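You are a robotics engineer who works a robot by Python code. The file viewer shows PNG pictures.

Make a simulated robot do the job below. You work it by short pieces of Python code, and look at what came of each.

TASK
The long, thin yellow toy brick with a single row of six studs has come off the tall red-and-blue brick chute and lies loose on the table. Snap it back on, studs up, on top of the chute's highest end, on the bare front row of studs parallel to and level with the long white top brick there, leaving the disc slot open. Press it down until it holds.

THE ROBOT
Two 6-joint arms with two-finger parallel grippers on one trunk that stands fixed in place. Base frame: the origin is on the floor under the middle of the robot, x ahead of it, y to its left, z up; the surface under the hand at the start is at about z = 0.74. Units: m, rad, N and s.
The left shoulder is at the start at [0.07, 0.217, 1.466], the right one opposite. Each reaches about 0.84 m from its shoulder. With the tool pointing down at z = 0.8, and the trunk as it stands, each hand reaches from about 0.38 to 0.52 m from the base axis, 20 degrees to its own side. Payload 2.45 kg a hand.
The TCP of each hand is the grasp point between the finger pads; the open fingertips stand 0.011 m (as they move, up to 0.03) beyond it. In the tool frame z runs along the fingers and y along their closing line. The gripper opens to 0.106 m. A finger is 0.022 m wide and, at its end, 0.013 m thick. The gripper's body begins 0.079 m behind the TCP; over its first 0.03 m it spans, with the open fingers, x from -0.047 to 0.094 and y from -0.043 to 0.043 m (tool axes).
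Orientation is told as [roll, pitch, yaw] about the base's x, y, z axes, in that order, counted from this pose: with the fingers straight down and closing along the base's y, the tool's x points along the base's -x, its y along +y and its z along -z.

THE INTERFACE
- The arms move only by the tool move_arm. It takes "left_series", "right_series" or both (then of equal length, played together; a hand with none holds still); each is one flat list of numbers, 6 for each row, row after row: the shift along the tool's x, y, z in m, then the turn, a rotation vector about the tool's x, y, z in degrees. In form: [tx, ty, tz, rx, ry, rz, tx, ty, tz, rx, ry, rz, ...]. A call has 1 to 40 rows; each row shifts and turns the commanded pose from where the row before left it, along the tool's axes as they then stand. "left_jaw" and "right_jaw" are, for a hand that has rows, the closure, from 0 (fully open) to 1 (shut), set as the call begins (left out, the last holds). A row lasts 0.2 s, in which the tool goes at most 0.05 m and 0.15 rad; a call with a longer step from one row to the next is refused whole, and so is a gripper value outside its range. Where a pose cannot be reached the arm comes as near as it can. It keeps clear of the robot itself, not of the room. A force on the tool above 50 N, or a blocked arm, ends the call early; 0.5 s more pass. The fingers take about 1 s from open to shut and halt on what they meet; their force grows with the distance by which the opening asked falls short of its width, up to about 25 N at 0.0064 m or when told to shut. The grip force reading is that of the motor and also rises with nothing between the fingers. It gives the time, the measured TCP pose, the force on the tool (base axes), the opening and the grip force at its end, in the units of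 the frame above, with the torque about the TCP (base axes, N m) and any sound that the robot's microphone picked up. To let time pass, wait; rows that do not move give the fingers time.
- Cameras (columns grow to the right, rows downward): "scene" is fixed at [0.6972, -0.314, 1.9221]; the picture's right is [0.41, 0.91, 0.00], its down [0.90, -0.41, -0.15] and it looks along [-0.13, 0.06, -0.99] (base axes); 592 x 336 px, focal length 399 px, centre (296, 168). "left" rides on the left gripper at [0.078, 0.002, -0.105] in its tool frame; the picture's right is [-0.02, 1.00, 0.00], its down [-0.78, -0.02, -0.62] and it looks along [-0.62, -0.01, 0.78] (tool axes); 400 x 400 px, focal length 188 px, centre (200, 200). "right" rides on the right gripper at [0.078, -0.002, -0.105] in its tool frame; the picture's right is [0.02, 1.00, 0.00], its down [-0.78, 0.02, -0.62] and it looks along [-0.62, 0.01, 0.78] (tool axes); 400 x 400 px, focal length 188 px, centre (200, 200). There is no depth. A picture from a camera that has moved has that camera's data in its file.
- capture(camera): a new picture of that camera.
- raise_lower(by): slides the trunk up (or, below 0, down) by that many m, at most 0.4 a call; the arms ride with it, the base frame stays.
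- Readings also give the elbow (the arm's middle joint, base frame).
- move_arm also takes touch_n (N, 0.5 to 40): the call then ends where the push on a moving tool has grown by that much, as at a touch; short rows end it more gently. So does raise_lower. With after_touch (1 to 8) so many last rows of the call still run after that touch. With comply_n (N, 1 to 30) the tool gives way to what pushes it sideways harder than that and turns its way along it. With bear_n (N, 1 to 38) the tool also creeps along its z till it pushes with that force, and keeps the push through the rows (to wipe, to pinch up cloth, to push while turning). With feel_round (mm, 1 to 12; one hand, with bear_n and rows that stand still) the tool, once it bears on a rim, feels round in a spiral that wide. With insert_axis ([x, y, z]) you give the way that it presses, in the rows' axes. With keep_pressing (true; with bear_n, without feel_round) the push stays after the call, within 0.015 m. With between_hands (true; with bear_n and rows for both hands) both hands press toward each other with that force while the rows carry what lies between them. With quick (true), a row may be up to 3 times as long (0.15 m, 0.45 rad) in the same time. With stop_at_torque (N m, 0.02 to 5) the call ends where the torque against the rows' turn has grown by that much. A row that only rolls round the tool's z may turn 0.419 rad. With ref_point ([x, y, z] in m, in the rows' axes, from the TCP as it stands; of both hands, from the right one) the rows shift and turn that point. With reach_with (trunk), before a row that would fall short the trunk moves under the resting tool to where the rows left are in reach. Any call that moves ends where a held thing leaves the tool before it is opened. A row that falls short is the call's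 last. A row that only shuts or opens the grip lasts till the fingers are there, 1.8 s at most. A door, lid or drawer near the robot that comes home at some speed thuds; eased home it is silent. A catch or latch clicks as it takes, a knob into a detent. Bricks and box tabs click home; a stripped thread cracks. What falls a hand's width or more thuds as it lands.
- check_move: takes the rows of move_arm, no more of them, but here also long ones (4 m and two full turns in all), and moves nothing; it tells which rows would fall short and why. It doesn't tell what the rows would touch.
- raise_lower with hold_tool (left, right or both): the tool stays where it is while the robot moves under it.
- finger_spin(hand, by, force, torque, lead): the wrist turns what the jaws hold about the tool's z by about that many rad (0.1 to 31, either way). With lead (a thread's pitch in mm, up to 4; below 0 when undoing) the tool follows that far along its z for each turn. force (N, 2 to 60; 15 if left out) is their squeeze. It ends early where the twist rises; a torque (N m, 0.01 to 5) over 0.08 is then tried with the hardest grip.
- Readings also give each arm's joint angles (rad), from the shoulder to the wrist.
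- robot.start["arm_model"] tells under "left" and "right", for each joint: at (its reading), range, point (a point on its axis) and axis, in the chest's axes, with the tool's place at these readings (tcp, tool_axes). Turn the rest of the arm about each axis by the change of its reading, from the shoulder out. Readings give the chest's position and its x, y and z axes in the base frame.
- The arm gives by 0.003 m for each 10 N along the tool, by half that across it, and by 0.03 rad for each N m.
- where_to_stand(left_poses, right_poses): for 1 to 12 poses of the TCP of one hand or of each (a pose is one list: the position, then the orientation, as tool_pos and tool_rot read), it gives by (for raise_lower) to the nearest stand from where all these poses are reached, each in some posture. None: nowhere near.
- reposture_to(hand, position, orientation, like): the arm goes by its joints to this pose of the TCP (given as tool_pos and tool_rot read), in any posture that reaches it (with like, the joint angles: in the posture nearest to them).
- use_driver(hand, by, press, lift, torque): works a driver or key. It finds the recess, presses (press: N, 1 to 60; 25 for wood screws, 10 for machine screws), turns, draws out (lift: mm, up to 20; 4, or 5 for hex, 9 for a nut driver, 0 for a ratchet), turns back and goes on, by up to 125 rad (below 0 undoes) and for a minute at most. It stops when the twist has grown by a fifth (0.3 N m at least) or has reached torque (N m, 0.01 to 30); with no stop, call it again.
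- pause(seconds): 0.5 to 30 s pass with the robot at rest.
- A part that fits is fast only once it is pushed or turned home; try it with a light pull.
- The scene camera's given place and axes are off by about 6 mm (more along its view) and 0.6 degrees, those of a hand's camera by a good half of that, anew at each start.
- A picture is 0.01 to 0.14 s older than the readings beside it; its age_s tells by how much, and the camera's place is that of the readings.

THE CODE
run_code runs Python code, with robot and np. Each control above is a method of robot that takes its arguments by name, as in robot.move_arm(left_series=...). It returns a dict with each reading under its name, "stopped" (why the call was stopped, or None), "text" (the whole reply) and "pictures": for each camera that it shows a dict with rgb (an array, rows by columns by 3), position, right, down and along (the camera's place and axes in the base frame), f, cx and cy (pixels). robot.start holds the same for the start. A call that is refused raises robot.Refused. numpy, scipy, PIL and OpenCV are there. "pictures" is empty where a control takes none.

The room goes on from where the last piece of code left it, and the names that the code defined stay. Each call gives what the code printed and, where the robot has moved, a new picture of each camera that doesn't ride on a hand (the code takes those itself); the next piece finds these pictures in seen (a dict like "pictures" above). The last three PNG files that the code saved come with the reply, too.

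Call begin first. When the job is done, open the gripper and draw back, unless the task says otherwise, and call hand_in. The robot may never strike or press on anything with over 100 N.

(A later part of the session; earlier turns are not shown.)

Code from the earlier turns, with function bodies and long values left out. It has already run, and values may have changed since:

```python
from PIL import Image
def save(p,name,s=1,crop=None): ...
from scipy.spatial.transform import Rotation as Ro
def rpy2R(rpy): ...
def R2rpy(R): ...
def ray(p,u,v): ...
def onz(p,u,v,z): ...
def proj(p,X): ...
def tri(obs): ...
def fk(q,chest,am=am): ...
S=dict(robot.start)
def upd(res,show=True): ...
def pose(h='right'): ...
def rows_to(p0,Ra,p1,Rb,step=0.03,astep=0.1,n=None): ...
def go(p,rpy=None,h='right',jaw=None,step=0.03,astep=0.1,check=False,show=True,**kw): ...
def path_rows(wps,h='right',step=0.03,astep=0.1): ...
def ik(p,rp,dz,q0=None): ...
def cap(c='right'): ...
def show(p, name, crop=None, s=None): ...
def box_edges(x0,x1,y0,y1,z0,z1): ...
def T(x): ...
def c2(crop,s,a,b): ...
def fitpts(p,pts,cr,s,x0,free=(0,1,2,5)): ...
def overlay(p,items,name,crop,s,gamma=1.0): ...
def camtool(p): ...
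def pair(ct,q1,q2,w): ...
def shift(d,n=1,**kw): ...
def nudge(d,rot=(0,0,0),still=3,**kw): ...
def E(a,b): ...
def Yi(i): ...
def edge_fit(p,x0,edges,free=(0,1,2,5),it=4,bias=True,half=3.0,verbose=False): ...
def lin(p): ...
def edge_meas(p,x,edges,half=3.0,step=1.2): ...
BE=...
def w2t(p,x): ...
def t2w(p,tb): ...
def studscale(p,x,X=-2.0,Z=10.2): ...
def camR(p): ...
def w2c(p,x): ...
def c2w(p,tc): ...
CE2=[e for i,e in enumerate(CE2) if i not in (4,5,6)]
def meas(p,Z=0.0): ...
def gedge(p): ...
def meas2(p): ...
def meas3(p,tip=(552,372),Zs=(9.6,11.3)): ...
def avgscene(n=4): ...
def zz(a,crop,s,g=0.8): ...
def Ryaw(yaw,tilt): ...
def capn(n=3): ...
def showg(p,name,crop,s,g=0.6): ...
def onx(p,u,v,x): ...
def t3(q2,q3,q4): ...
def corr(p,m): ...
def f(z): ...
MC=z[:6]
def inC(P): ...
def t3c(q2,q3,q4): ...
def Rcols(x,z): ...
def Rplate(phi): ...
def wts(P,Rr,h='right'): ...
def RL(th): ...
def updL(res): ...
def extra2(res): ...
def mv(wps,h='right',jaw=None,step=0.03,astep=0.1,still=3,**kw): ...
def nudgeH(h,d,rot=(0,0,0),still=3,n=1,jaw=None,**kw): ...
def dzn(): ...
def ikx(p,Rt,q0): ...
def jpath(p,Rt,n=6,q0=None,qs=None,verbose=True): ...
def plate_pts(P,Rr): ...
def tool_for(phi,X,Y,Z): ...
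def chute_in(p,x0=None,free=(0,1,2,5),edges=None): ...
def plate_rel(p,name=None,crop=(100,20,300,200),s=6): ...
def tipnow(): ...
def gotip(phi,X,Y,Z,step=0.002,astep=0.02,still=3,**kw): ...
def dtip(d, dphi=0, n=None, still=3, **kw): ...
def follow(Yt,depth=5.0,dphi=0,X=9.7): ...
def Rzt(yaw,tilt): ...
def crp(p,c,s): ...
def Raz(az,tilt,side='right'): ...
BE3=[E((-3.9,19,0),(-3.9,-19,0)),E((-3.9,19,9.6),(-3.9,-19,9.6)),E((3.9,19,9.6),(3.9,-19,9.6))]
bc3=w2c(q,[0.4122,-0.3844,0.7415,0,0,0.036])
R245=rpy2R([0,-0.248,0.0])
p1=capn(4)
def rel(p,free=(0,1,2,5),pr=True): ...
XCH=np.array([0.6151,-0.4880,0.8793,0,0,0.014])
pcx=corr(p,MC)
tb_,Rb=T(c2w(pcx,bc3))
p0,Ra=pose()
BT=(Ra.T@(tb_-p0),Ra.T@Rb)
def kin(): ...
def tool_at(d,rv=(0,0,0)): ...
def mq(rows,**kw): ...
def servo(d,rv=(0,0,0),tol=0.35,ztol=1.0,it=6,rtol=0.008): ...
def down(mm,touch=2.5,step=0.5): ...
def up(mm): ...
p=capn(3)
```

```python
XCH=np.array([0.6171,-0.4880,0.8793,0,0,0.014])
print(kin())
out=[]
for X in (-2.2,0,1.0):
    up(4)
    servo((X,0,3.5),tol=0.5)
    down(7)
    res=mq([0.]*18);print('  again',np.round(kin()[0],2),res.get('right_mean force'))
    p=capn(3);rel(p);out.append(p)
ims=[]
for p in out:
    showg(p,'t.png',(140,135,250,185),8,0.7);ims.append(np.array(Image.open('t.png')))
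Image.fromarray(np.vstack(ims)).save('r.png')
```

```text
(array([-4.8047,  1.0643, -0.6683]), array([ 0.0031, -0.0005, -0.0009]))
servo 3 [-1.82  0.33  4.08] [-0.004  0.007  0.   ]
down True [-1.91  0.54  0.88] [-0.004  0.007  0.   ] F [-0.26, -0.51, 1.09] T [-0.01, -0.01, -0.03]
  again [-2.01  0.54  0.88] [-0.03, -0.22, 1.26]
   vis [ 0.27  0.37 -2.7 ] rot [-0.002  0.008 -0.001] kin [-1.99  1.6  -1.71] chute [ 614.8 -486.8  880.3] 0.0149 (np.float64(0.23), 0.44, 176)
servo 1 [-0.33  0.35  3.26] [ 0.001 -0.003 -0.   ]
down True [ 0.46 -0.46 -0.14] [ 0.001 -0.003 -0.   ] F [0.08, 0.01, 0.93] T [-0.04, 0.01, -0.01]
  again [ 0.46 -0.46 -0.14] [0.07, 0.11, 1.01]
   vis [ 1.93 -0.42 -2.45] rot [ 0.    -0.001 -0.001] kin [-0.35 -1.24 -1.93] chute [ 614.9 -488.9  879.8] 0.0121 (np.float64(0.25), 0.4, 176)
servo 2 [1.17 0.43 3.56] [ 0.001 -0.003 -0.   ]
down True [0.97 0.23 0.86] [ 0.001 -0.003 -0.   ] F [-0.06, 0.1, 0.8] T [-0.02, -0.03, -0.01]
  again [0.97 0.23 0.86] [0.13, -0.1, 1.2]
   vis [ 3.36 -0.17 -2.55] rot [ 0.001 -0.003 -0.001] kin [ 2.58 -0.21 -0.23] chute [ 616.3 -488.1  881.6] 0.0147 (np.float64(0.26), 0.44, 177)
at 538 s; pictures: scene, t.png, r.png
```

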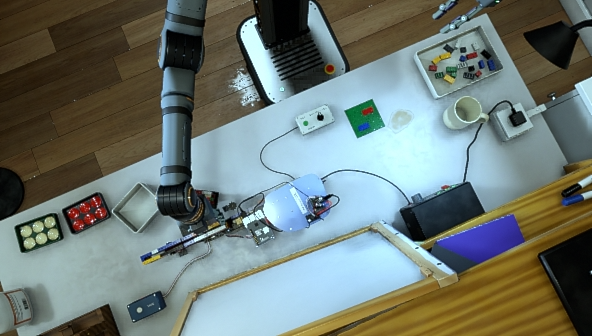

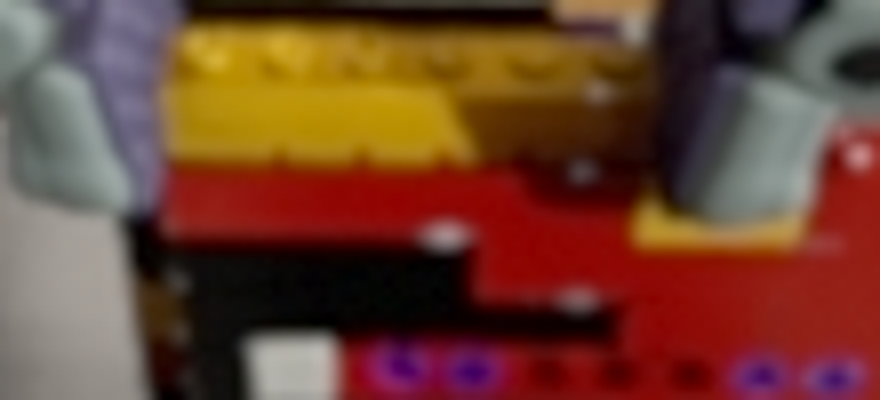

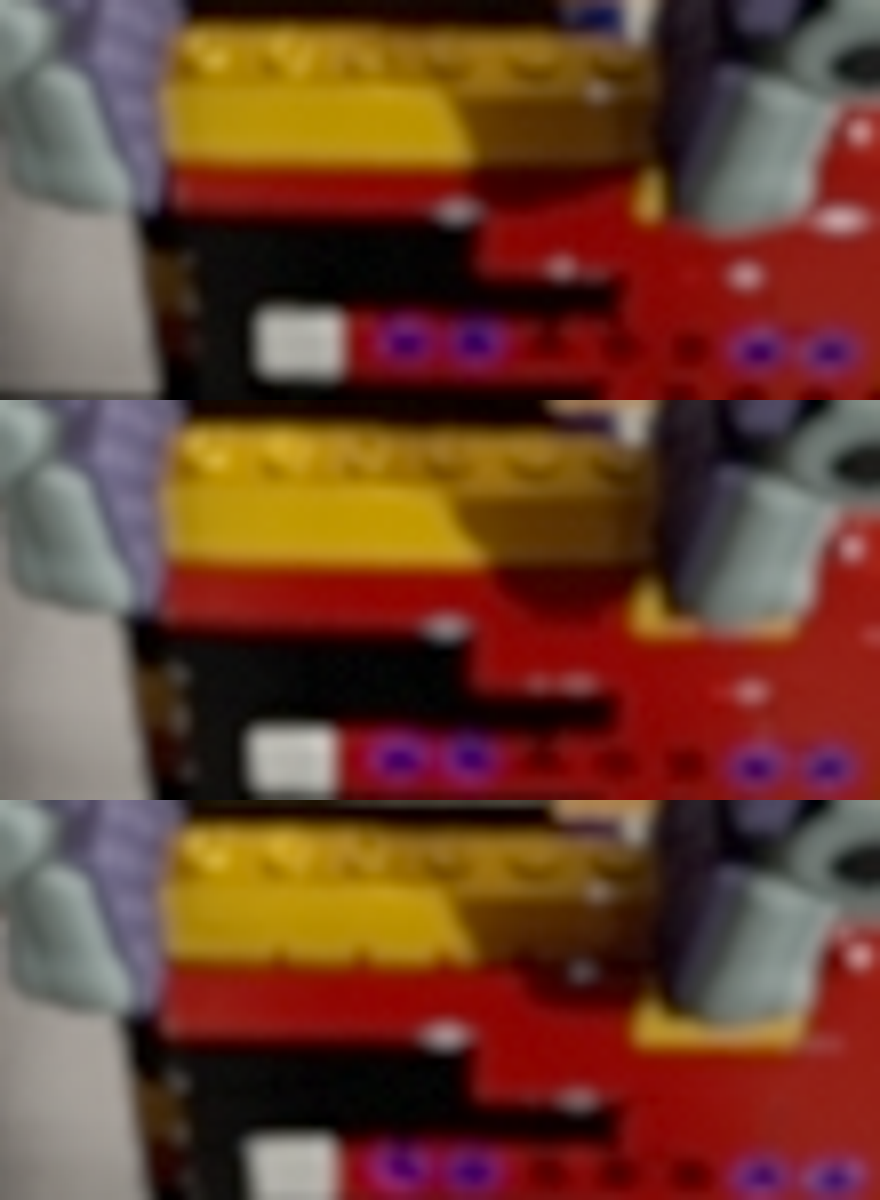

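```python
RN=tool_at((0,0,0))[1]
def row(d,rv=(0,0,0)): return list(RN.T@np.array(d,float)/1000)+list(np.degrees(RN.T@np.array(rv,float)))
BIAS=np.array([1.65,0.3,-2.5])
def vs(n=3,pr=True):
    global pl
    pl=capn(n);d,rv,dk,xc=rel(pl,pr=False);d=d-BIAS
    pc=corr(pl,MC);m=edge_meas(pc,c2w(pc,bc3),BE3,2.5)
    ing=[round(float(np.median([a[5] for a in m if a[0]==k] or [np.nan])),2) for k in range(3)]
    if pr: print('   brick',np.round(d,2),'u',round(0.73*d[0]+0.68*d[2],2),'rot',np.round(rv,3),'ingrip',ing,'chute',np.round(xc[:3]*1000,1))
    return d,rv
def sv(name='r.png'): showg(pl,name,(140,135,250,185),9,0.7)
d,rv=vs()
mq(row((0,0,2.5))+[0.]*12)
d,rv=vs()
for i in range(4):
    if abs(d[0])<0.2 and abs(d[1])<0.25: break
    mq(row((-d[0],-d[1],0))+[0.]*18);d,rv=vs()
res=mq(row((0,0,-0.4))*12+[0.]*12,touch_n=2.5);res=mq([0.]*18);print(res.get('right_mean force'))
d,rv=vs();sv()
```

```text
brick [ 1.69 -0.47 -0.03] u 1.21 rot [ 0.001 -0.003 -0.001] ingrip [-0.27, -0.52, -0.16] chute [ 616.3 -488.1  881.6]
   brick [0.96 0.05 2.83] u 2.62 rot [ 0.005 -0.002  0.001] ingrip [0.02, -0.31, -0.09] chute [ 615.3 -486.6  880.5]
   brick [ 0.35 -0.35  2.69] u 2.09 rot [ 0.003 -0.002 -0.001] ingrip [-0.06, -0.21, -0.12] chute [ 615.  -487.6  880.3]
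   brick [-0.48  0.16  2.42] u 1.29 rot [ 0.003 -0.     0.   ] ingrip [-0.09, -0.19, -0.14] chute [ 615.1 -487.   881.3]
   brick [ 0.87 -0.23  3.39] u 2.94 rot [ 0.002 -0.001 -0.   ] ingrip [0.03, -0.19, 0.01] chute [ 614.5 -487.8  880.6]
   brick [-0.81  0.96  2.98] u 1.43 rot [ 0.004 -0.001  0.002] ingrip [-0.1, -0.22, -0.12] chute [ 615.7 -488.4  880.7]
[-0.36, 0.35, 0.94]
   brick [-0.16  0.43 -0.1 ] u -0.18 rot [ 0.003 -0.002 -0.001] ingrip [0.08, -0.34, -0.2] chute [ 615.  -488.3  881.9]
at 546 s; pictures: scene, r.png
```

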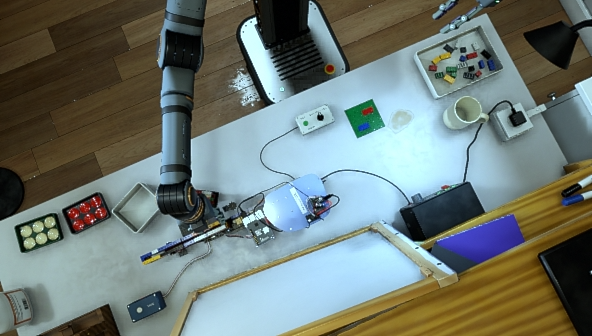

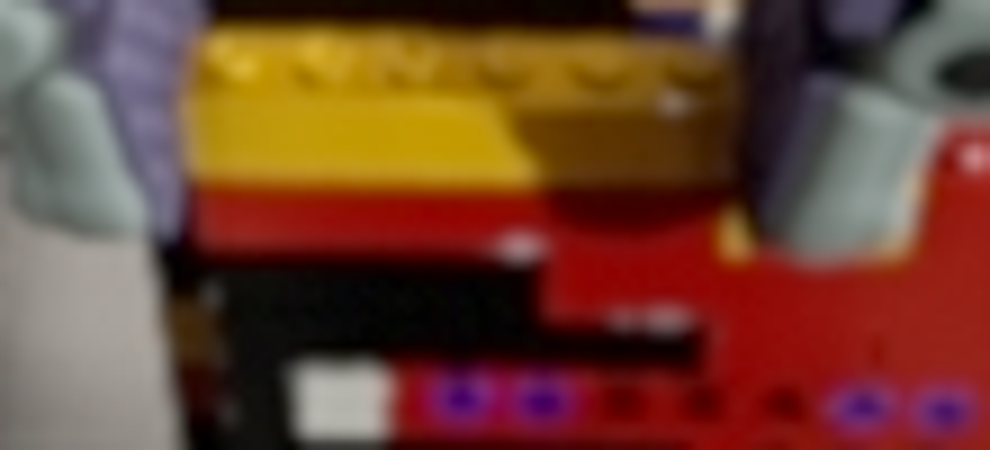

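```python
def rep(res,tag=''):
    print(tag,'t',res['time_s'],'stop',(res['stopped'] or '')[:70],'pos',res['right_tool_pos'],'F',res['right_contact_force'],'mean',res.get('right_mean force'),'T',res['right_ft_torque'],'w',res['right_grip_width'],'gf',res['right_grip_force'])
    return 'click' in res['text'].lower()
log=[]
res=mq(row((-0.07,0,-1.5))*6+[0.]*6,touch_n=25);ck=rep(res,'a');vs(1);log.append(pl);tot=9
if not ck:
    res=mq(row((-0.1,0,-2))*6,touch_n=max(3,30-res['right_contact_force'][2]));ck=rep(res,'b');vs(1);log.append(pl)
print(res['text'])
Fz=res['right_contact_force'][2]
res=mq(row((0.1,0,2))*int(max(0,(Fz-10)/1.6/2))+[0.]*12);rep(res,'back');vs(1);log.append(pl)
ims=[]
for p in log:
    showg(p,'t.png',(140,135,250,185),8,0.7);ims.append(np.array(Image.open('t.png')))
Image.fromarray(np.vstack(ims)).save('t.png')
```

```text
a t 547.7 stop  pos [0.608, -0.5061, 0.9074] F [0.6, -0.2, 13.4] mean None T [-0.02, -0.1, -0.03] w 0.0476 gf 19.5
   brick [-0.5   0.45 -0.76] u -0.88 rot [-0.    -0.006 -0.001] ingrip [0.11, -0.43, -0.18] chute [ 615.9 -488.5  881.4]
b t 549.2 stop  pos [0.608, -0.5058, 0.9059] F [-1.2, -0.1, 26.4] mean None T [-0.29, -0.21, -0.02] w 0.0476 gf 20.3
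   brick [-0.13  0.13 -3.65] u -2.58 rot [-0.012 -0.013 -0.004] ingrip [-1.65, -1.65, -1.87] chute [ 615.1 -486.1  880.8]
time_s: 549.2
left_tool_pos: [0.3959, 0.2436, 1.0242]
left_tool_rot: [0.003, 0.616, 1.569]
left_contact_force: [0.0, 0.3, -0.3]
left_ft_torque: [0.0, 0.01, 0.02]
left_grip_width: 0.029
left_grip_force: 0.0
left_joint angles: [0.04, 1.096, 0.0, 2.08, 1.71, -1.536, 2.096]
left_elbow: [0.1063, 0.4804, 1.1299]
right_tool_pos: [0.608, -0.5058, 0.9059]
right_tool_rot: [-0.011, -0.266, 0.006]
right_contact_force: [-1.2, -0.1, 26.4]
right_ft_torque: [-0.29, -0.21, -0.02]
right_grip_width: 0.0476
right_grip_force: 20.3
right_joint angles: [0.712, 0.593, 0.0, 0.908, 0.527, -1.45, -0.358]
right_elbow: [0.2544, -0.3836, 1.097]
right joints allow a turn about the tool's z of: [3.316, -2.618]
trunk travel left (down, up): [-0.737, 0.203]
chest position: [-0.0005, 0.0039, 1.265]
chest axes: [[1.0, -0.0001, 0.0012], [0.0001, 1.0, -0.003], [-0.0012, 0.003, 1.0]]
back t 550.7 stop  pos [0.6085, -0.5059, 0.9062] F [-3.2, -0.3, 12.0] mean [-3.14, -0.37, 12.86] T [-0.23, -0.03, -0.11] w 0.0476 gf 20.4
   brick [-0.47  0.04 -3.22] u -2.53 rot [-0.005  0.    -0.003] ingrip [-1.68, -1.65, -1.81] chute [ 614.9 -486.9  880.7]
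at 551 s; pictures: scene, t.png
```

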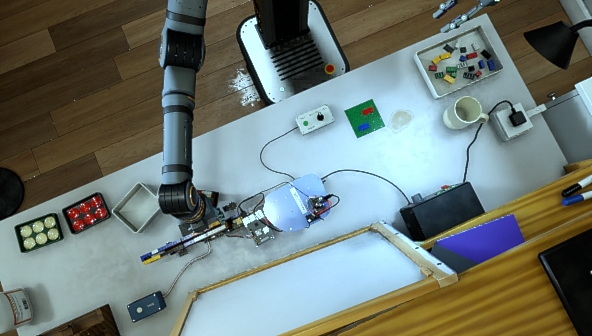

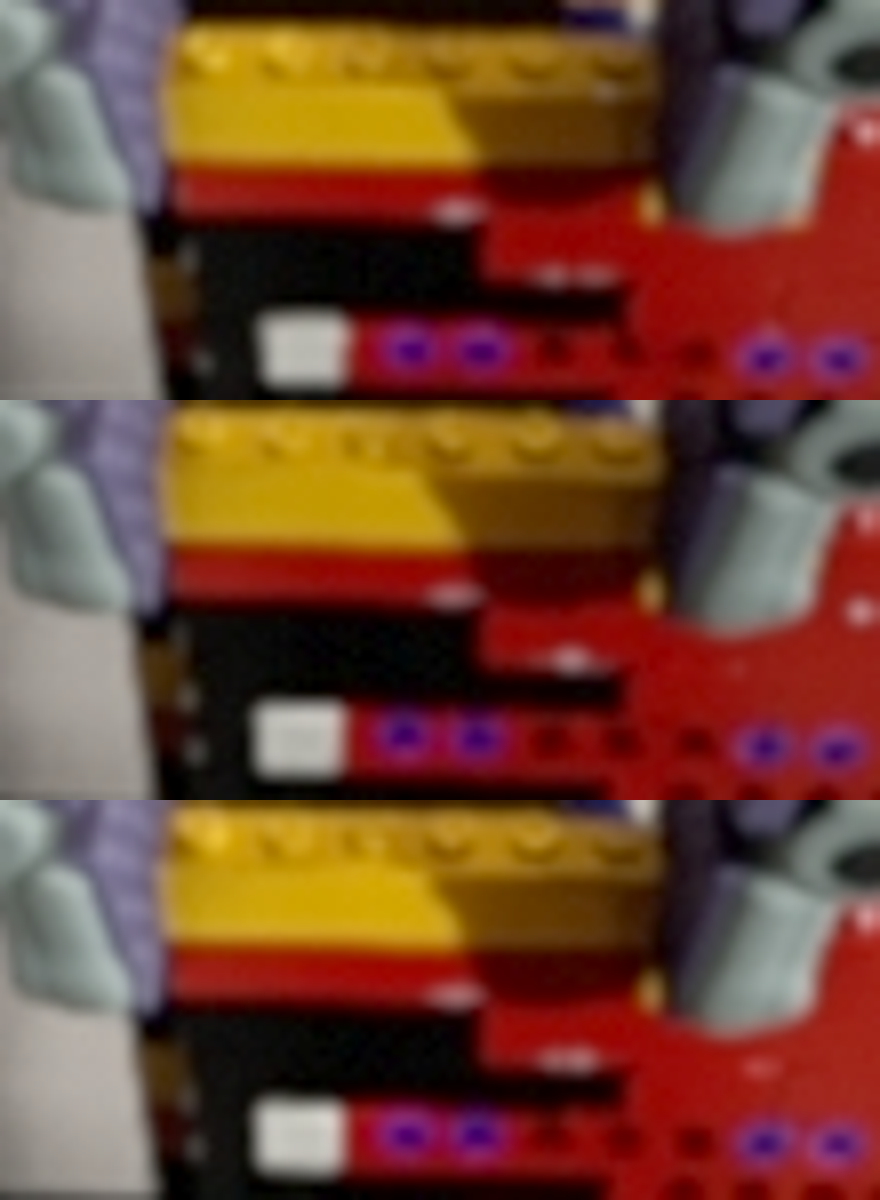

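```python
for i in range(8):
    Fm=np.array(res.get('right_mean force') or res['right_contact_force'])
    if Fm[2]<1.0: break
    dz=min(2.5,max(0.8,Fm[2]/2.2))
    res=mq(row((np.clip(Fm[0]*0.12,-0.4,0.4),0,dz))+[0.]*18);rep(res,'up')
vs(2)
res=mq(row((0,0,1.5))+[0.]*18);rep(res,'pull');vs(2);sv()
```

```text
up t 551.6 stop  pos [0.6084, -0.506, 0.9063] F [0.0, -1.0, 8.1] mean [-0.38, -0.86, 8.71] T [-0.23, -0.04, -0.03] w 0.0476 gf 20.1
up t 552.5 stop  pos [0.6089, -0.5055, 0.9057] F [0.1, -0.1, 3.9] mean [0.12, -0.78, 4.39] T [-0.07, -0.05, 0.02] w 0.0476 gf 20.7
up t 553.4 stop  pos [0.6078, -0.5083, 0.9056] F [-0.7, -0.1, 0.7] mean [-0.02, 0.28, 1.54] T [-0.01, -0.04, 0.03] w 0.0476 gf 20.5
up t 554.5 stop  pos [0.6074, -0.508, 0.9056] F [-0.2, -0.3, 0.1] mean [0.08, -0.17, 0.27] T [-0.02, 0.01, -0.03] w 0.0476 gf 20.5
   brick [-1.57  0.04 -2.55] u -2.88 rot [ 0.004  0.006 -0.001] ingrip [-1.68, -1.63, -1.79] chute [ 615.4 -486.8  881.2]
pull t 555.4 stop  pos [0.6081, -0.5066, 0.9086] F [-0.4, -0.4, -0.6] mean [0.21, 0.42, -0.11] T [0.01, -0.02, 0.04] w 0.0476 gf 20.4
   brick [-0.96  0.2  -0.85] u -1.28 rot [ 0.003  0.005 -0.001] ingrip [-1.76, -1.63, -1.8] chute [ 614.5 -487.3  882.6]
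at 555 s; pictures: scene, r.png
```

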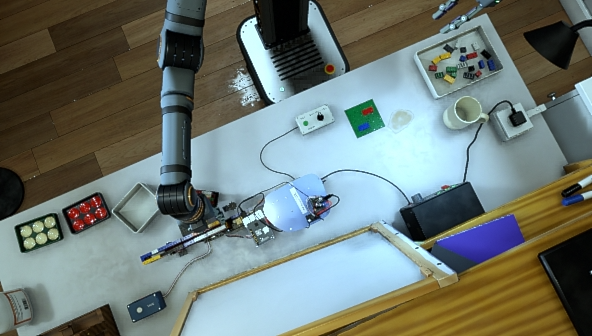

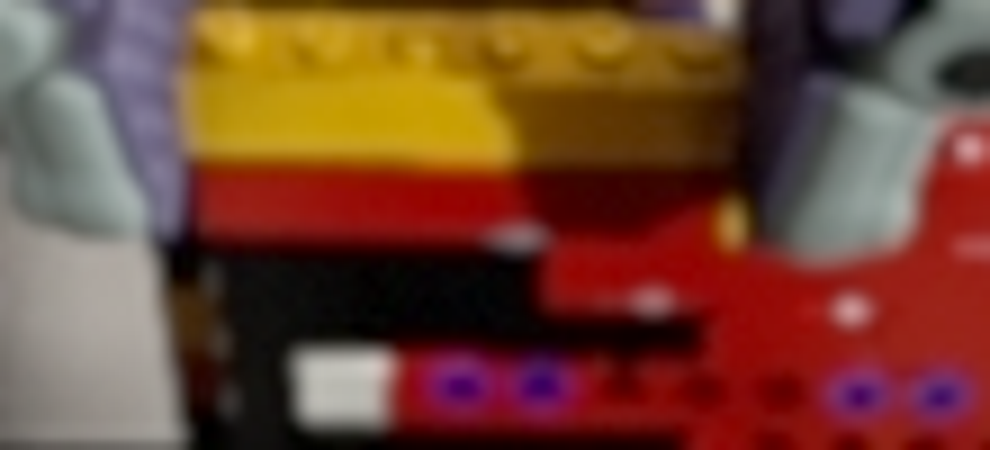

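```python
res=mq(row((0,0,10))*3+[0.]*6)
res=mv([(np.array([0.62,-0.51,0.96]),rpy2R([0,-0.45,0])),(np.array([0.675,-0.51,0.955]),rpy2R([0,-0.7,0]))],step=0.02,touch_n=4)
pa=capn(6);showg(pa,'r.png',(80,20,300,190),5,0.6)
```

```text
t 560.7 stop None pos [0.6741, -0.5096, 0.9546] rot [-0.005, -0.699, 0.009] F [0.2, 0.3, 1.0] T [-0.05, 0.01, -0.01] w 0.0476 gf 20.1 {}
at 561 s; pictures: scene, r.png
```

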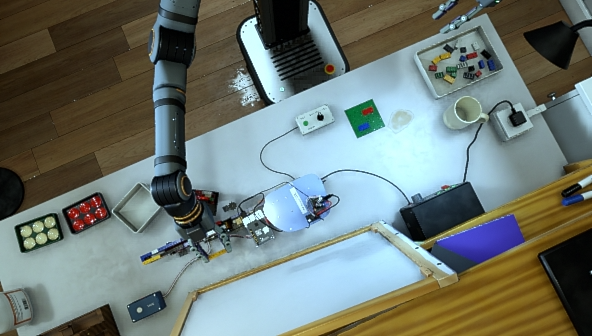

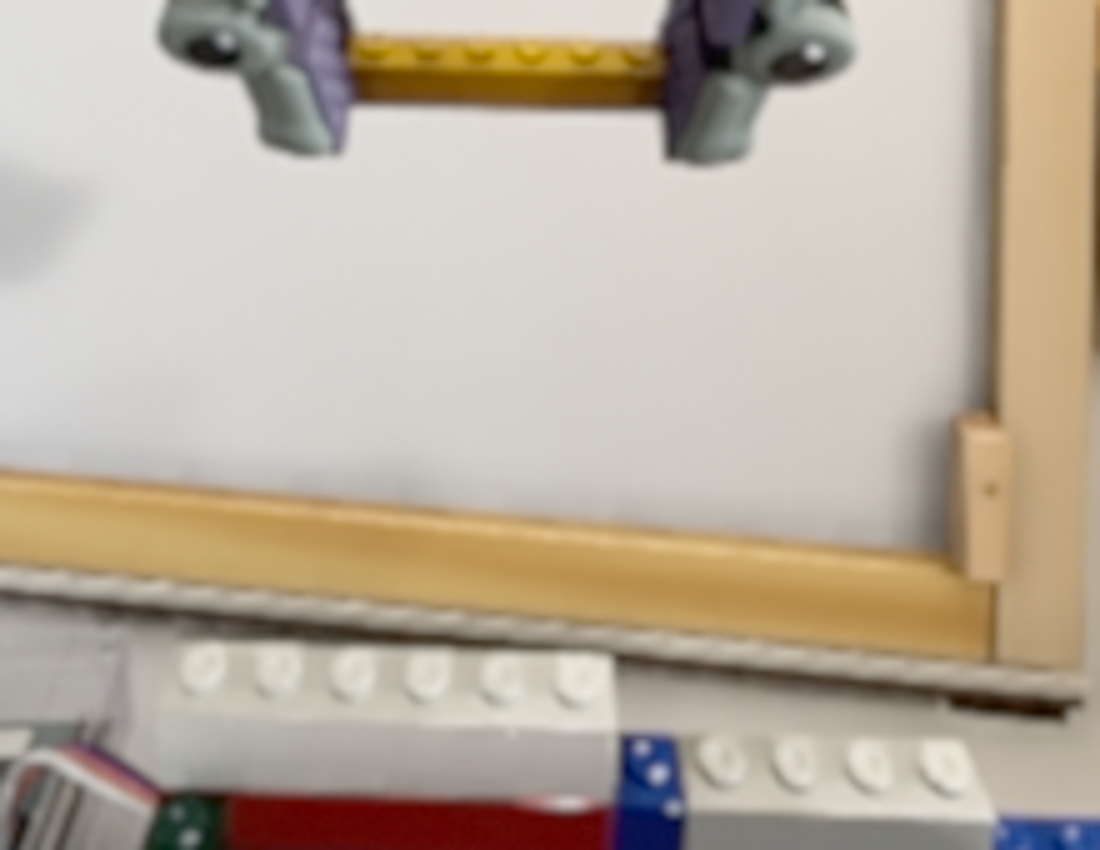

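```python
res=mv([(np.array([0.655,-0.51,0.945]),rpy2R([0,-0.6,0]))],step=0.02,touch_n=4)
pb=capn(6);showg(pb,'r.png',(80,0,290,130),6,0.55)
```

```text
t 562.3 stop None pos [0.6574, -0.5095, 0.9439] rot [0.004, -0.6, -0.001] F [0.1, -0.8, -0.7] T [0.01, 0.0, 0.0] w 0.0476 gf 20.0 {}
at 562 s; pictures: scene, r.png
```

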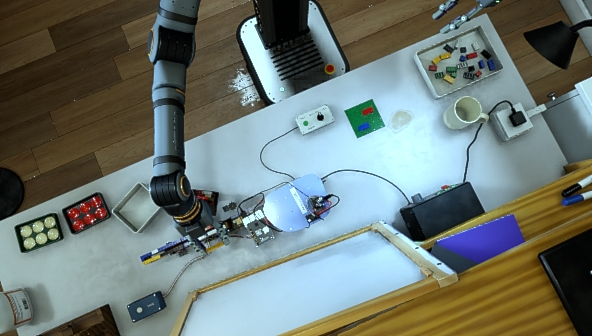

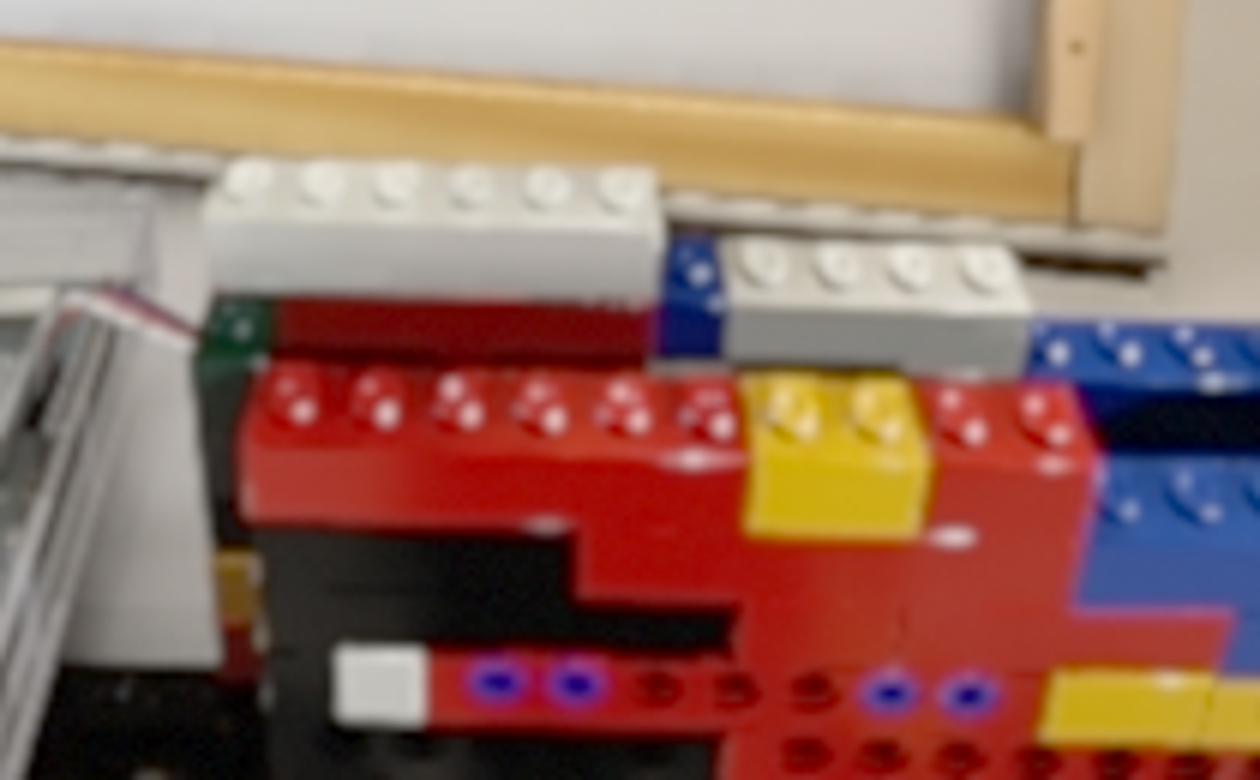

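```python
res=mv([(np.array([0.60,-0.50,0.965]),rpy2R([0,-0.35,0])),(np.array([0.545,-0.45,0.965]),R245)],step=0.02,touch_n=4)
res=upd(robot.raise_lower(by=0.064))
res=mv([(np.array([0.47,-0.385,0.97]),R245),(np.array([0.42,-0.385,0.86]),R245),(np.array([0.41,-0.385,0.785]),R245)])
if res: 
    res=mq(row((0,0,-1))*18+[0.]*12,touch_n=2.0);rep(res)
    res=mq([0.]*18);rep(res)
    p=capn(2);show(p,'r.png',(130,120,270,220),7)
```

```text
t 568.5 stop None pos [0.5448, -0.4483, 0.9648] rot [0.001, -0.245, -0.003] F [0.2, 0.1, -0.2] T [-0.01, 0.02, 0.03] w 0.0476 gf 20.5 {}
t 569.9 stop None pos [0.5458, -0.4494, 1.0289] rot [0.001, -0.245, -0.003] F [-0.1, -0.3, -0.2] T [-0.02, -0.01, -0.01] w 0.0476 gf 19.9 {}
t 573.6 stop None pos [0.4101, -0.3847, 0.7843] rot [-0.002, -0.253, -0.002] F [-0.5, 0.2, 0.6] T [0.02, -0.01, -0.01] w 0.0476 gf 20.5 {}
 t 577.3 stop stopped in row 16 (right hand): the force on the tool changed by as mu pos [0.411, -0.386, 0.7706] F [0.0, -0.2, 0.5] mean None T [0.01, -0.02, 0.0] w 0.0476 gf 20.7
 t 578.0 stop  pos [0.4109, -0.3859, 0.7706] F [0.8, 0.9, 0.5] mean [0.11, -0.25, -0.27] T [0.0, 0.0, 0.01] w 0.0476 gf 19.4
at 578 s; pictures: scene, r.png
```

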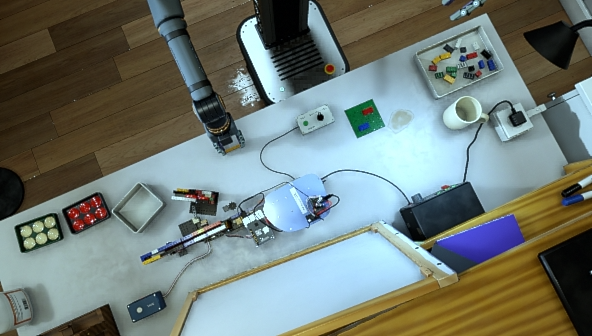

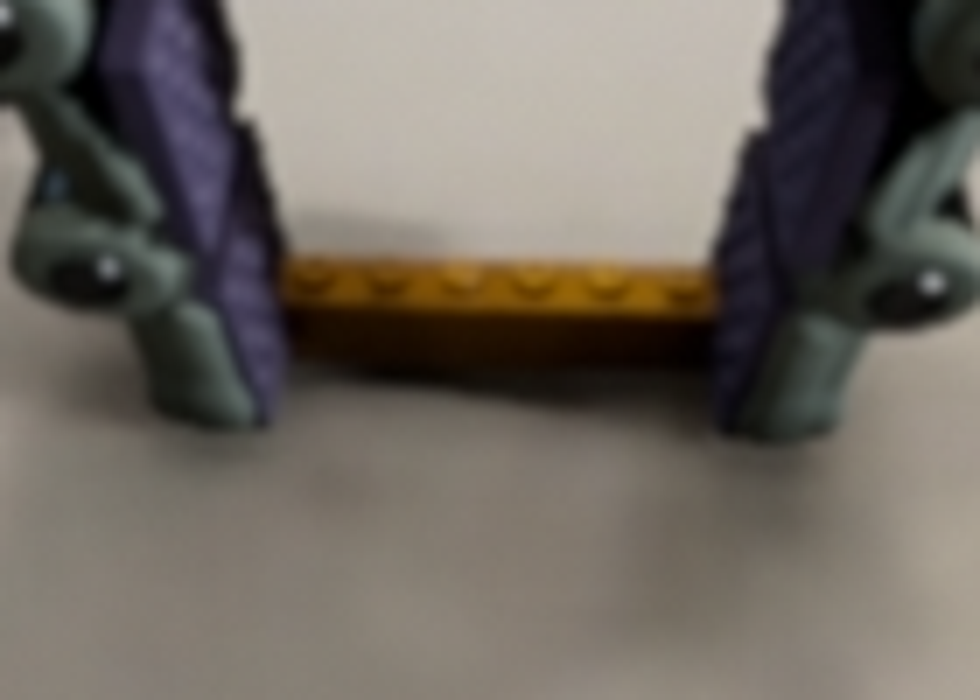

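```python
res=mq([0.]*30,right_jaw=0.5);rep(res)
res=mq(row((0.5,0,1.5))+[0.]*24);rep(res)
p=capn(3);show(p,'r0.png',(130,120,270,220),7)
res=mq([0.]*36,right_jaw=1.0);rep(res)
pg=capn(4);show(pg,'r.png',(130,120,270,220),7)
```

```text
t 579.6 stop  pos [0.4125, -0.3864, 0.772] F [-0.2, 0.0, -0.2] mean [0.12, -0.14, -0.05] T [0.01, 0.0, 0.02] w 0.0526 gf 0.1
 t 580.7 stop  pos [0.4128, -0.3859, 0.7733] F [0.0, -0.3, 0.0] mean [-0.2, -0.29, -0.13] T [0.04, 0.0, -0.02] w 0.0526 gf 0.1
 t 582.5 stop  pos [0.4128, -0.3856, 0.7736] F [0.3, -0.2, 0.7] mean [-0.2, 0.07, -0.11] T [0.02, 0.01, -0.05] w 0.0477 gf 25.1
at 583 s; pictures: scene, r0.png, r.png
```

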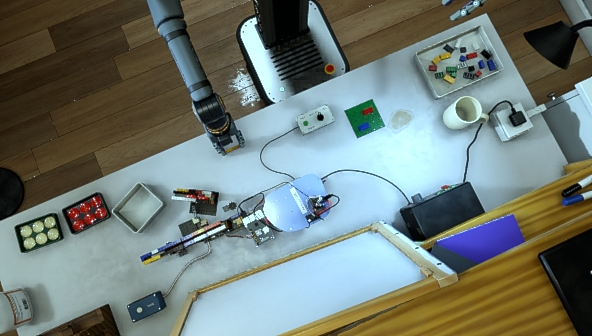

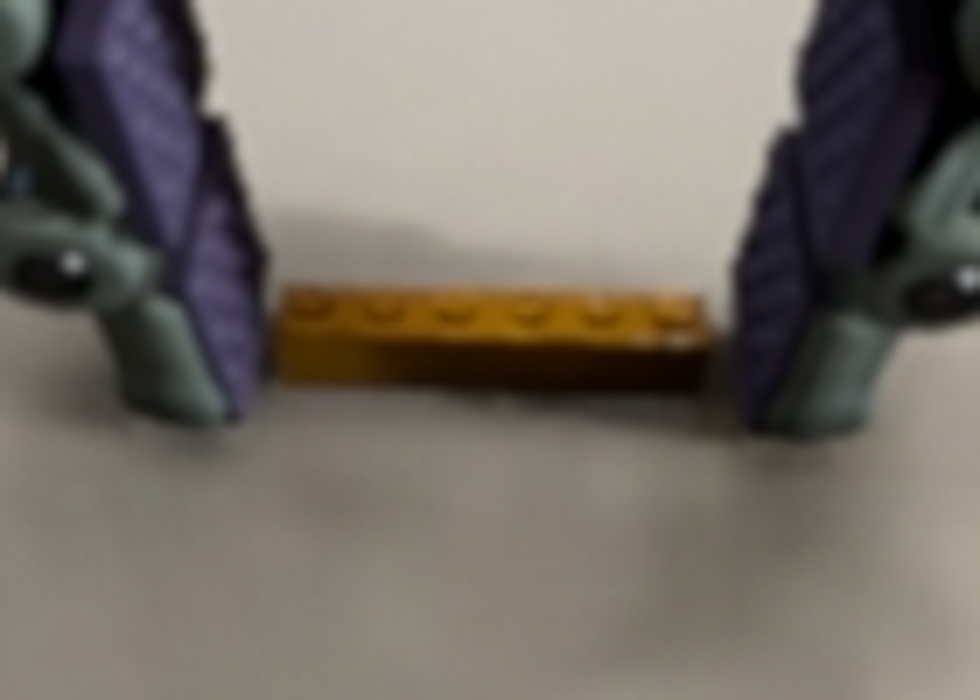

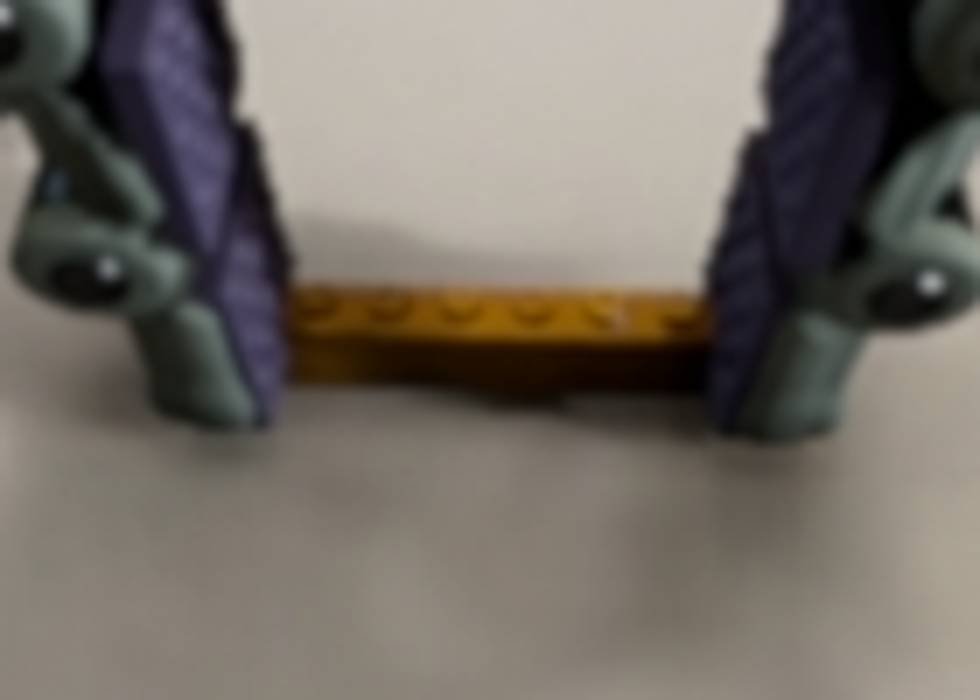

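```python
res=mq(row((0,0,10))*4+[0.]*12)
pg2=capn(4);q=corr(pg,MC);q['rgb']=pg2['rgb']
xo=c2w(q,bc3);print(xo)
xo[3:5]=0
xg=edge_fit(q,xo+[-0.0002,0,-0.0015,0,0,0],BE3,free=(2,5),verbose=True);print(xg)
print(studscale(q,xg[0]))
overlay(q,[(xg[0],BE,(0,255,0))],'r0.png',(130,120,270,220),7)
bcA=bc3
bc3=w2c(q,xg[0]);print(bc3)
pcx=corr(pg2,MC);tb_,Rb=T(c2w(pcx,bc3));p0,Ra=pg2['tp'],rpy2R(pg2['tr'])
BT=(Ra.T@(tb_-p0),Ra.T@Rb);print(BT)
res=mv([(np.array([0.42,-0.385,0.86]),R245),(np.array([0.47,-0.385,0.97]),R245),(np.array([0.54,-0.45,1.02]),R245)])
if res:
    res=upd(robot.raise_lower(by=-0.064))
    res=mv([(np.array([0.58,-0.50,0.955]),R245),tool_at((0,8,25))],step=0.02,touch_n=4)
    print(kin())
```

```text
[ 0.4196 -0.3857  0.7423 -0.0041  0.0029  0.0079]
{0: -0.01, 1: 0.05, 2: -0.01}
(array([ 0.4194, -0.3857,  0.741 ,  0.    ,  0.    ,  0.0106]), np.float64(0.28), 0.29, 111)
[4684.06    8.02    0.15   16.72]
(array([-0.0007, -0.0268,  0.1535]), array([[-0.0161,  0.9998, -0.0123],
       [ 0.6073,  0.0195,  0.7941],
       [ 0.7942,  0.0052, -0.6075]]))
(array([0.0026, 0.0011, 0.0309]), array([[-0.9685,  0.0126, -0.2488],
       [ 0.0133,  0.9999, -0.0012],
       [ 0.2487, -0.0045, -0.9686]]))
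t 586.7 stop None pos [0.5398, -0.4511, 1.018] rot [-0.001, -0.248, 0.004] F [0.3, 0.8, 0.2] T [0.02, 0.01, 0.0] w 0.0477 gf 25.0 {}
t 588.2 stop None pos [0.5404, -0.45, 0.9555] rot [-0.001, -0.248, 0.004] F [-0.8, 0.2, -0.5] T [0.02, -0.02, 0.02] w 0.0477 gf 24.8 {}
t 593.7 stop None pos [0.6132, -0.5017, 0.9349] rot [-0.005, -0.253, -0.003] F [-0.1, 0.2, -0.5] T [0.04, 0.02, -0.02] w 0.0477 gf 24.8 {}
(array([ 1.0979,  7.1873, 25.0194]), array([-0.0036, -0.0016, -0.0049]))
at 594 s; pictures: scene, r0.png
```

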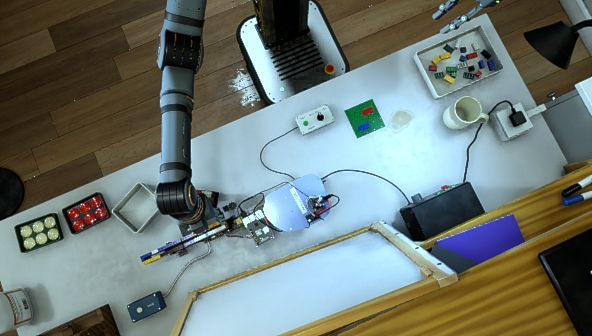

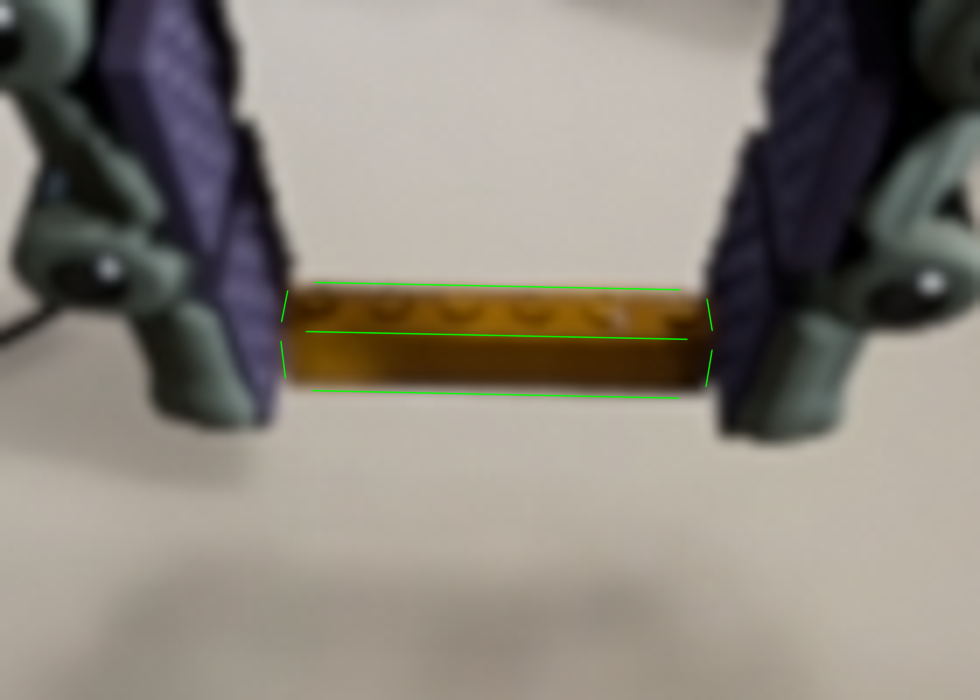

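```python
def align(Y,X=0.0,tries=3):
    # hover about 2.5 mm, correct, touch; repeat until within tolerance
    for tr in range(tries):
        d,rv=vs(2,False)
        if d[2]<1.0:
            mq(row((0,0,2.8))+[0.]*12);d,rv=vs(2,False)
        for i in range(3):
            e=np.array([X-d[0],Y-d[1],2.5-d[2]])
            if abs(e[0])<0.5 and abs(e[1])<0.5 and abs(e[2])<1.5: break
            n=int(np.ceil(np.abs(e).max()/3));g=1 if np.abs(e).max()>2 else 0.7
            res=mq(row(g*e/n,-0.5*rv/n*(np.abs(rv)>0.008))*n+[0.]*18,touch_n=4)
            if res['stopped']: print('align stop',res['right_contact_force'])
            d,rv=vs(2,False)
        res=mq(row((0,0,-0.4))*16+[0.]*12,touch_n=2.5);res=mq([0.]*12)
        d,rv=vs(2)
        if abs(X-d[0])<0.6 and abs(Y-d[1])<0.6: break
    return d
def press(F=14,show=True):
    res=mq(row((-0.05,0,-1.5))*int(np.ceil(F/1.5/1.5))+[0.]*12,touch_n=F);ck=rep(res,'press');vs(1)
    if ck: return True,res
    Fz=res['right_contact_force'][2];n=int(max(1,round(Fz/1.55/2)))
    res=mq(row((0.06,0,2))*n+[0.]*18);ck=rep(res,'  off')
    return ck,res
d,rv=vs()
mq(row((-d[0]/5,(8-d[1])/5,(6-d[2])/5))*5+[0.]*18,touch_n=3);d,rv=vs()
d=align(8);sv()
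```

```text
brick [ 2.97  4.79 24.84] u 19.06 rot [ 0.    -0.006  0.001] ingrip [0.09, -0.03, -0.18] chute [ 615.5 -486.6  882.8]
   brick [-1.55  7.63  5.17] u 2.38 rot [ 0.001 -0.007 -0.001] ingrip [-0.04, -0.02, -0.03] chute [ 615.6 -486.9  881.3]
   >> heard: snap
   brick [0.06 7.9  0.27] u 0.23 rot [-0.    -0.006 -0.003] ingrip [0.09, -0.02, -0.14] chute [ 615.3 -487.9  880.9]
at 600 s; pictures: scene, r.png
```

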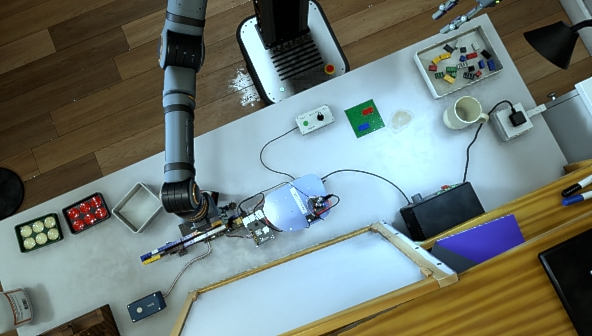

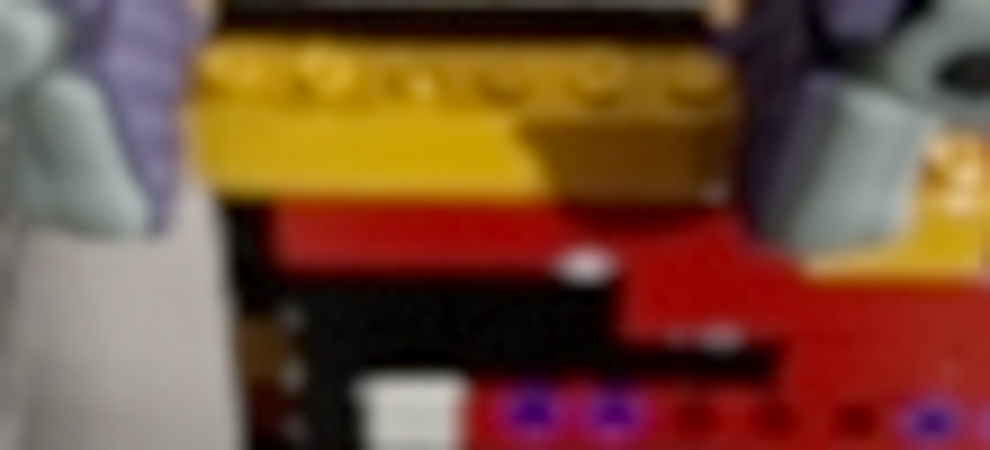

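```python
res=mq([0.]*18);rep(res,'now')
for i in range(4):
    Fm=np.array(res['right_mean force'])
    res=mq(row((np.clip(Fm[0]*0.1,-0.3,0.3)-0.08,np.clip(Fm[1]*0.1,-0.3,0.3),-1.8))+[0.]*18);rep(res,'press')
vs(2)
for i in range(10):
    Fm=np.array(res['right_mean force'])
    if Fm[2]<0.8: break
    dz=min(2.0,max(0.6,Fm[2]/2.5))
    res=mq(row((np.clip(Fm[0]*0.12,-0.4,0.4)+0.04*dz,np.clip(Fm[1]*0.1,-0.3,0.3),dz))+[0.]*18);rep(res,'up')
vs(2);sv()
```

```text
now t 600.6 stop  pos [0.6094, -0.499, 0.9095] F [0.4, -1.8, 0.8] mean [1.17, -2.14, 1.11] T [-0.02, -0.05, -0.04] w 0.0477 gf 24.1
press t 601.5 stop  pos [0.6094, -0.499, 0.9095] F [-0.6, -1.8, 4.0] mean [0.33, -1.24, 4.06] T [0.02, 0.02, 0.01] w 0.0477 gf 24.4
press t 602.4 stop  pos [0.6093, -0.499, 0.9095] F [-1.5, -1.2, 8.3] mean [-0.95, -1.66, 7.49] T [-0.02, 0.04, 0.02] w 0.0477 gf 24.1
press t 603.3 stop  pos [0.6093, -0.4989, 0.9094] F [-1.4, -2.2, 9.9] mean [-0.9, -1.72, 10.51] T [-0.03, -0.04, 0.02] w 0.0477 gf 24.9
press t 604.2 stop  pos [0.6093, -0.4989, 0.9091] F [-1.5, -2.1, 13.9] mean [-1.12, -2.53, 13.16] T [-0.04, -0.07, -0.05] w 0.0477 gf 24.9
   brick [ 0.28  7.88 -0.13] u 0.12 rot [-0.005 -0.013 -0.002] ingrip [-0.01, -0.22, -0.38] chute [ 614.5 -486.8  881. ]
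up t 605.1 stop  pos [0.6093, -0.499, 0.9091] F [-1.2, -0.2, 10.1] mean [-1.23, -0.96, 10.92] T [0.0, -0.08, -0.01] w 0.0477 gf 24.5
up t 606.0 stop  pos [0.6094, -0.499, 0.9091] F [-0.9, 0.0, 6.9] mean [-0.66, -0.41, 7.75] T [0.0, -0.12, 0.01] w 0.0477 gf 24.6
up t 606.9 stop  pos [0.6094, -0.4991, 0.9091] F [-0.5, -0.1, 4.3] mean [-0.03, 0.29, 4.45] T [0.01, -0.08, 0.01] w 0.0477 gf 24.3
up t 607.8 stop  pos [0.6096, -0.4991, 0.9092] F [-0.8, 0.0, -1.7] mean [-0.67, 0.2, -1.09] T [-0.02, 0.01, 0.02] w 0.0477 gf 24.2
   brick [ 0.24  7.86 -0.05] u 0.14 rot [-0.    -0.005 -0.002] ingrip [-0.05, -0.33, -0.42] chute [ 615.  -487.7  880.4]
at 608 s; pictures: scene, r.png
```

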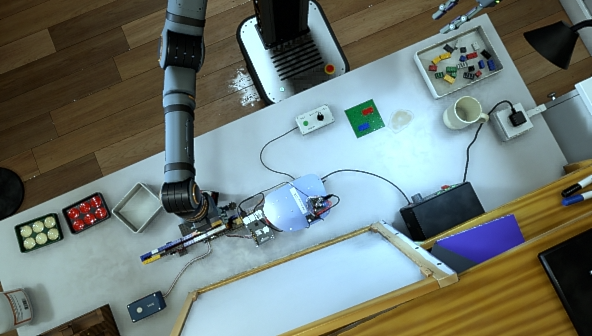

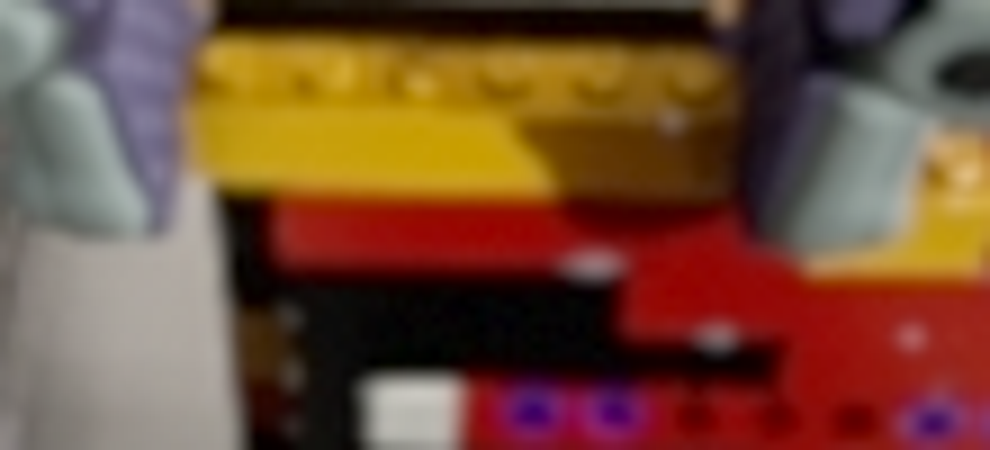

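```python
res=robot.pause(seconds=2);upd(res,False);rep(res,'pull')
Fm=np.array(res.get('right_mean force') or res['right_contact_force'])
res=mq(row((np.clip(Fm[0]*0.15,-0.3,0.3),0,-0.6))+[0.]*24);rep(res,'relax')
res=mq([0.]*30,right_jaw=0.49);rep(res,'open')
res=mq([0.]*24,right_jaw=0.42);rep(res,'open')
p=capn(3);showg(p,'r0.png',(130,110,260,200),8,0.7)
res=mq(row((-0.6,0,4))*3+row((-1,0,10))*3+[0.]*12,touch_n=3);rep(res,'lift')
p=capn(4);showg(p,'r.png',(120,80,270,190),7,0.6)
```

```text
pull t 609.8 stop  pos [0.6097, -0.4991, 0.9092] F [-1.3, -0.1, -2.1] mean [-1.36, -0.04, -2.22] T [-0.01, 0.04, -0.03] w 0.0477 gf 24.7
relax t 610.9 stop  pos [0.6097, -0.4991, 0.9092] F [-1.2, -0.3, -0.5] mean [-1.41, 0.04, -0.48] T [-0.02, 0.04, 0.03] w 0.0477 gf 25.0
open t 612.7 stop  pos [0.6101, -0.4989, 0.909] F [0.5, 0.6, 0.2] mean [-0.53, -0.1, -0.07] T [0.02, 0.02, 0.04] w 0.0535 gf 0.0
open t 614.1 stop  pos [0.6105, -0.4979, 0.9082] F [0.0, 0.4, 0.1] mean [-0.18, -0.22, 0.0] T [0.02, -0.05, 0.02] w 0.0616 gf 0.1
lift t 616.6 stop  pos [0.6046, -0.4985, 0.9506] F [-0.1, -0.2, -0.4] mean [-0.21, 0.03, 0.05] T [-0.01, 0.02, 0.03] w 0.0616 gf 0.2
at 617 s; pictures: scene, r0.png, r.png
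```

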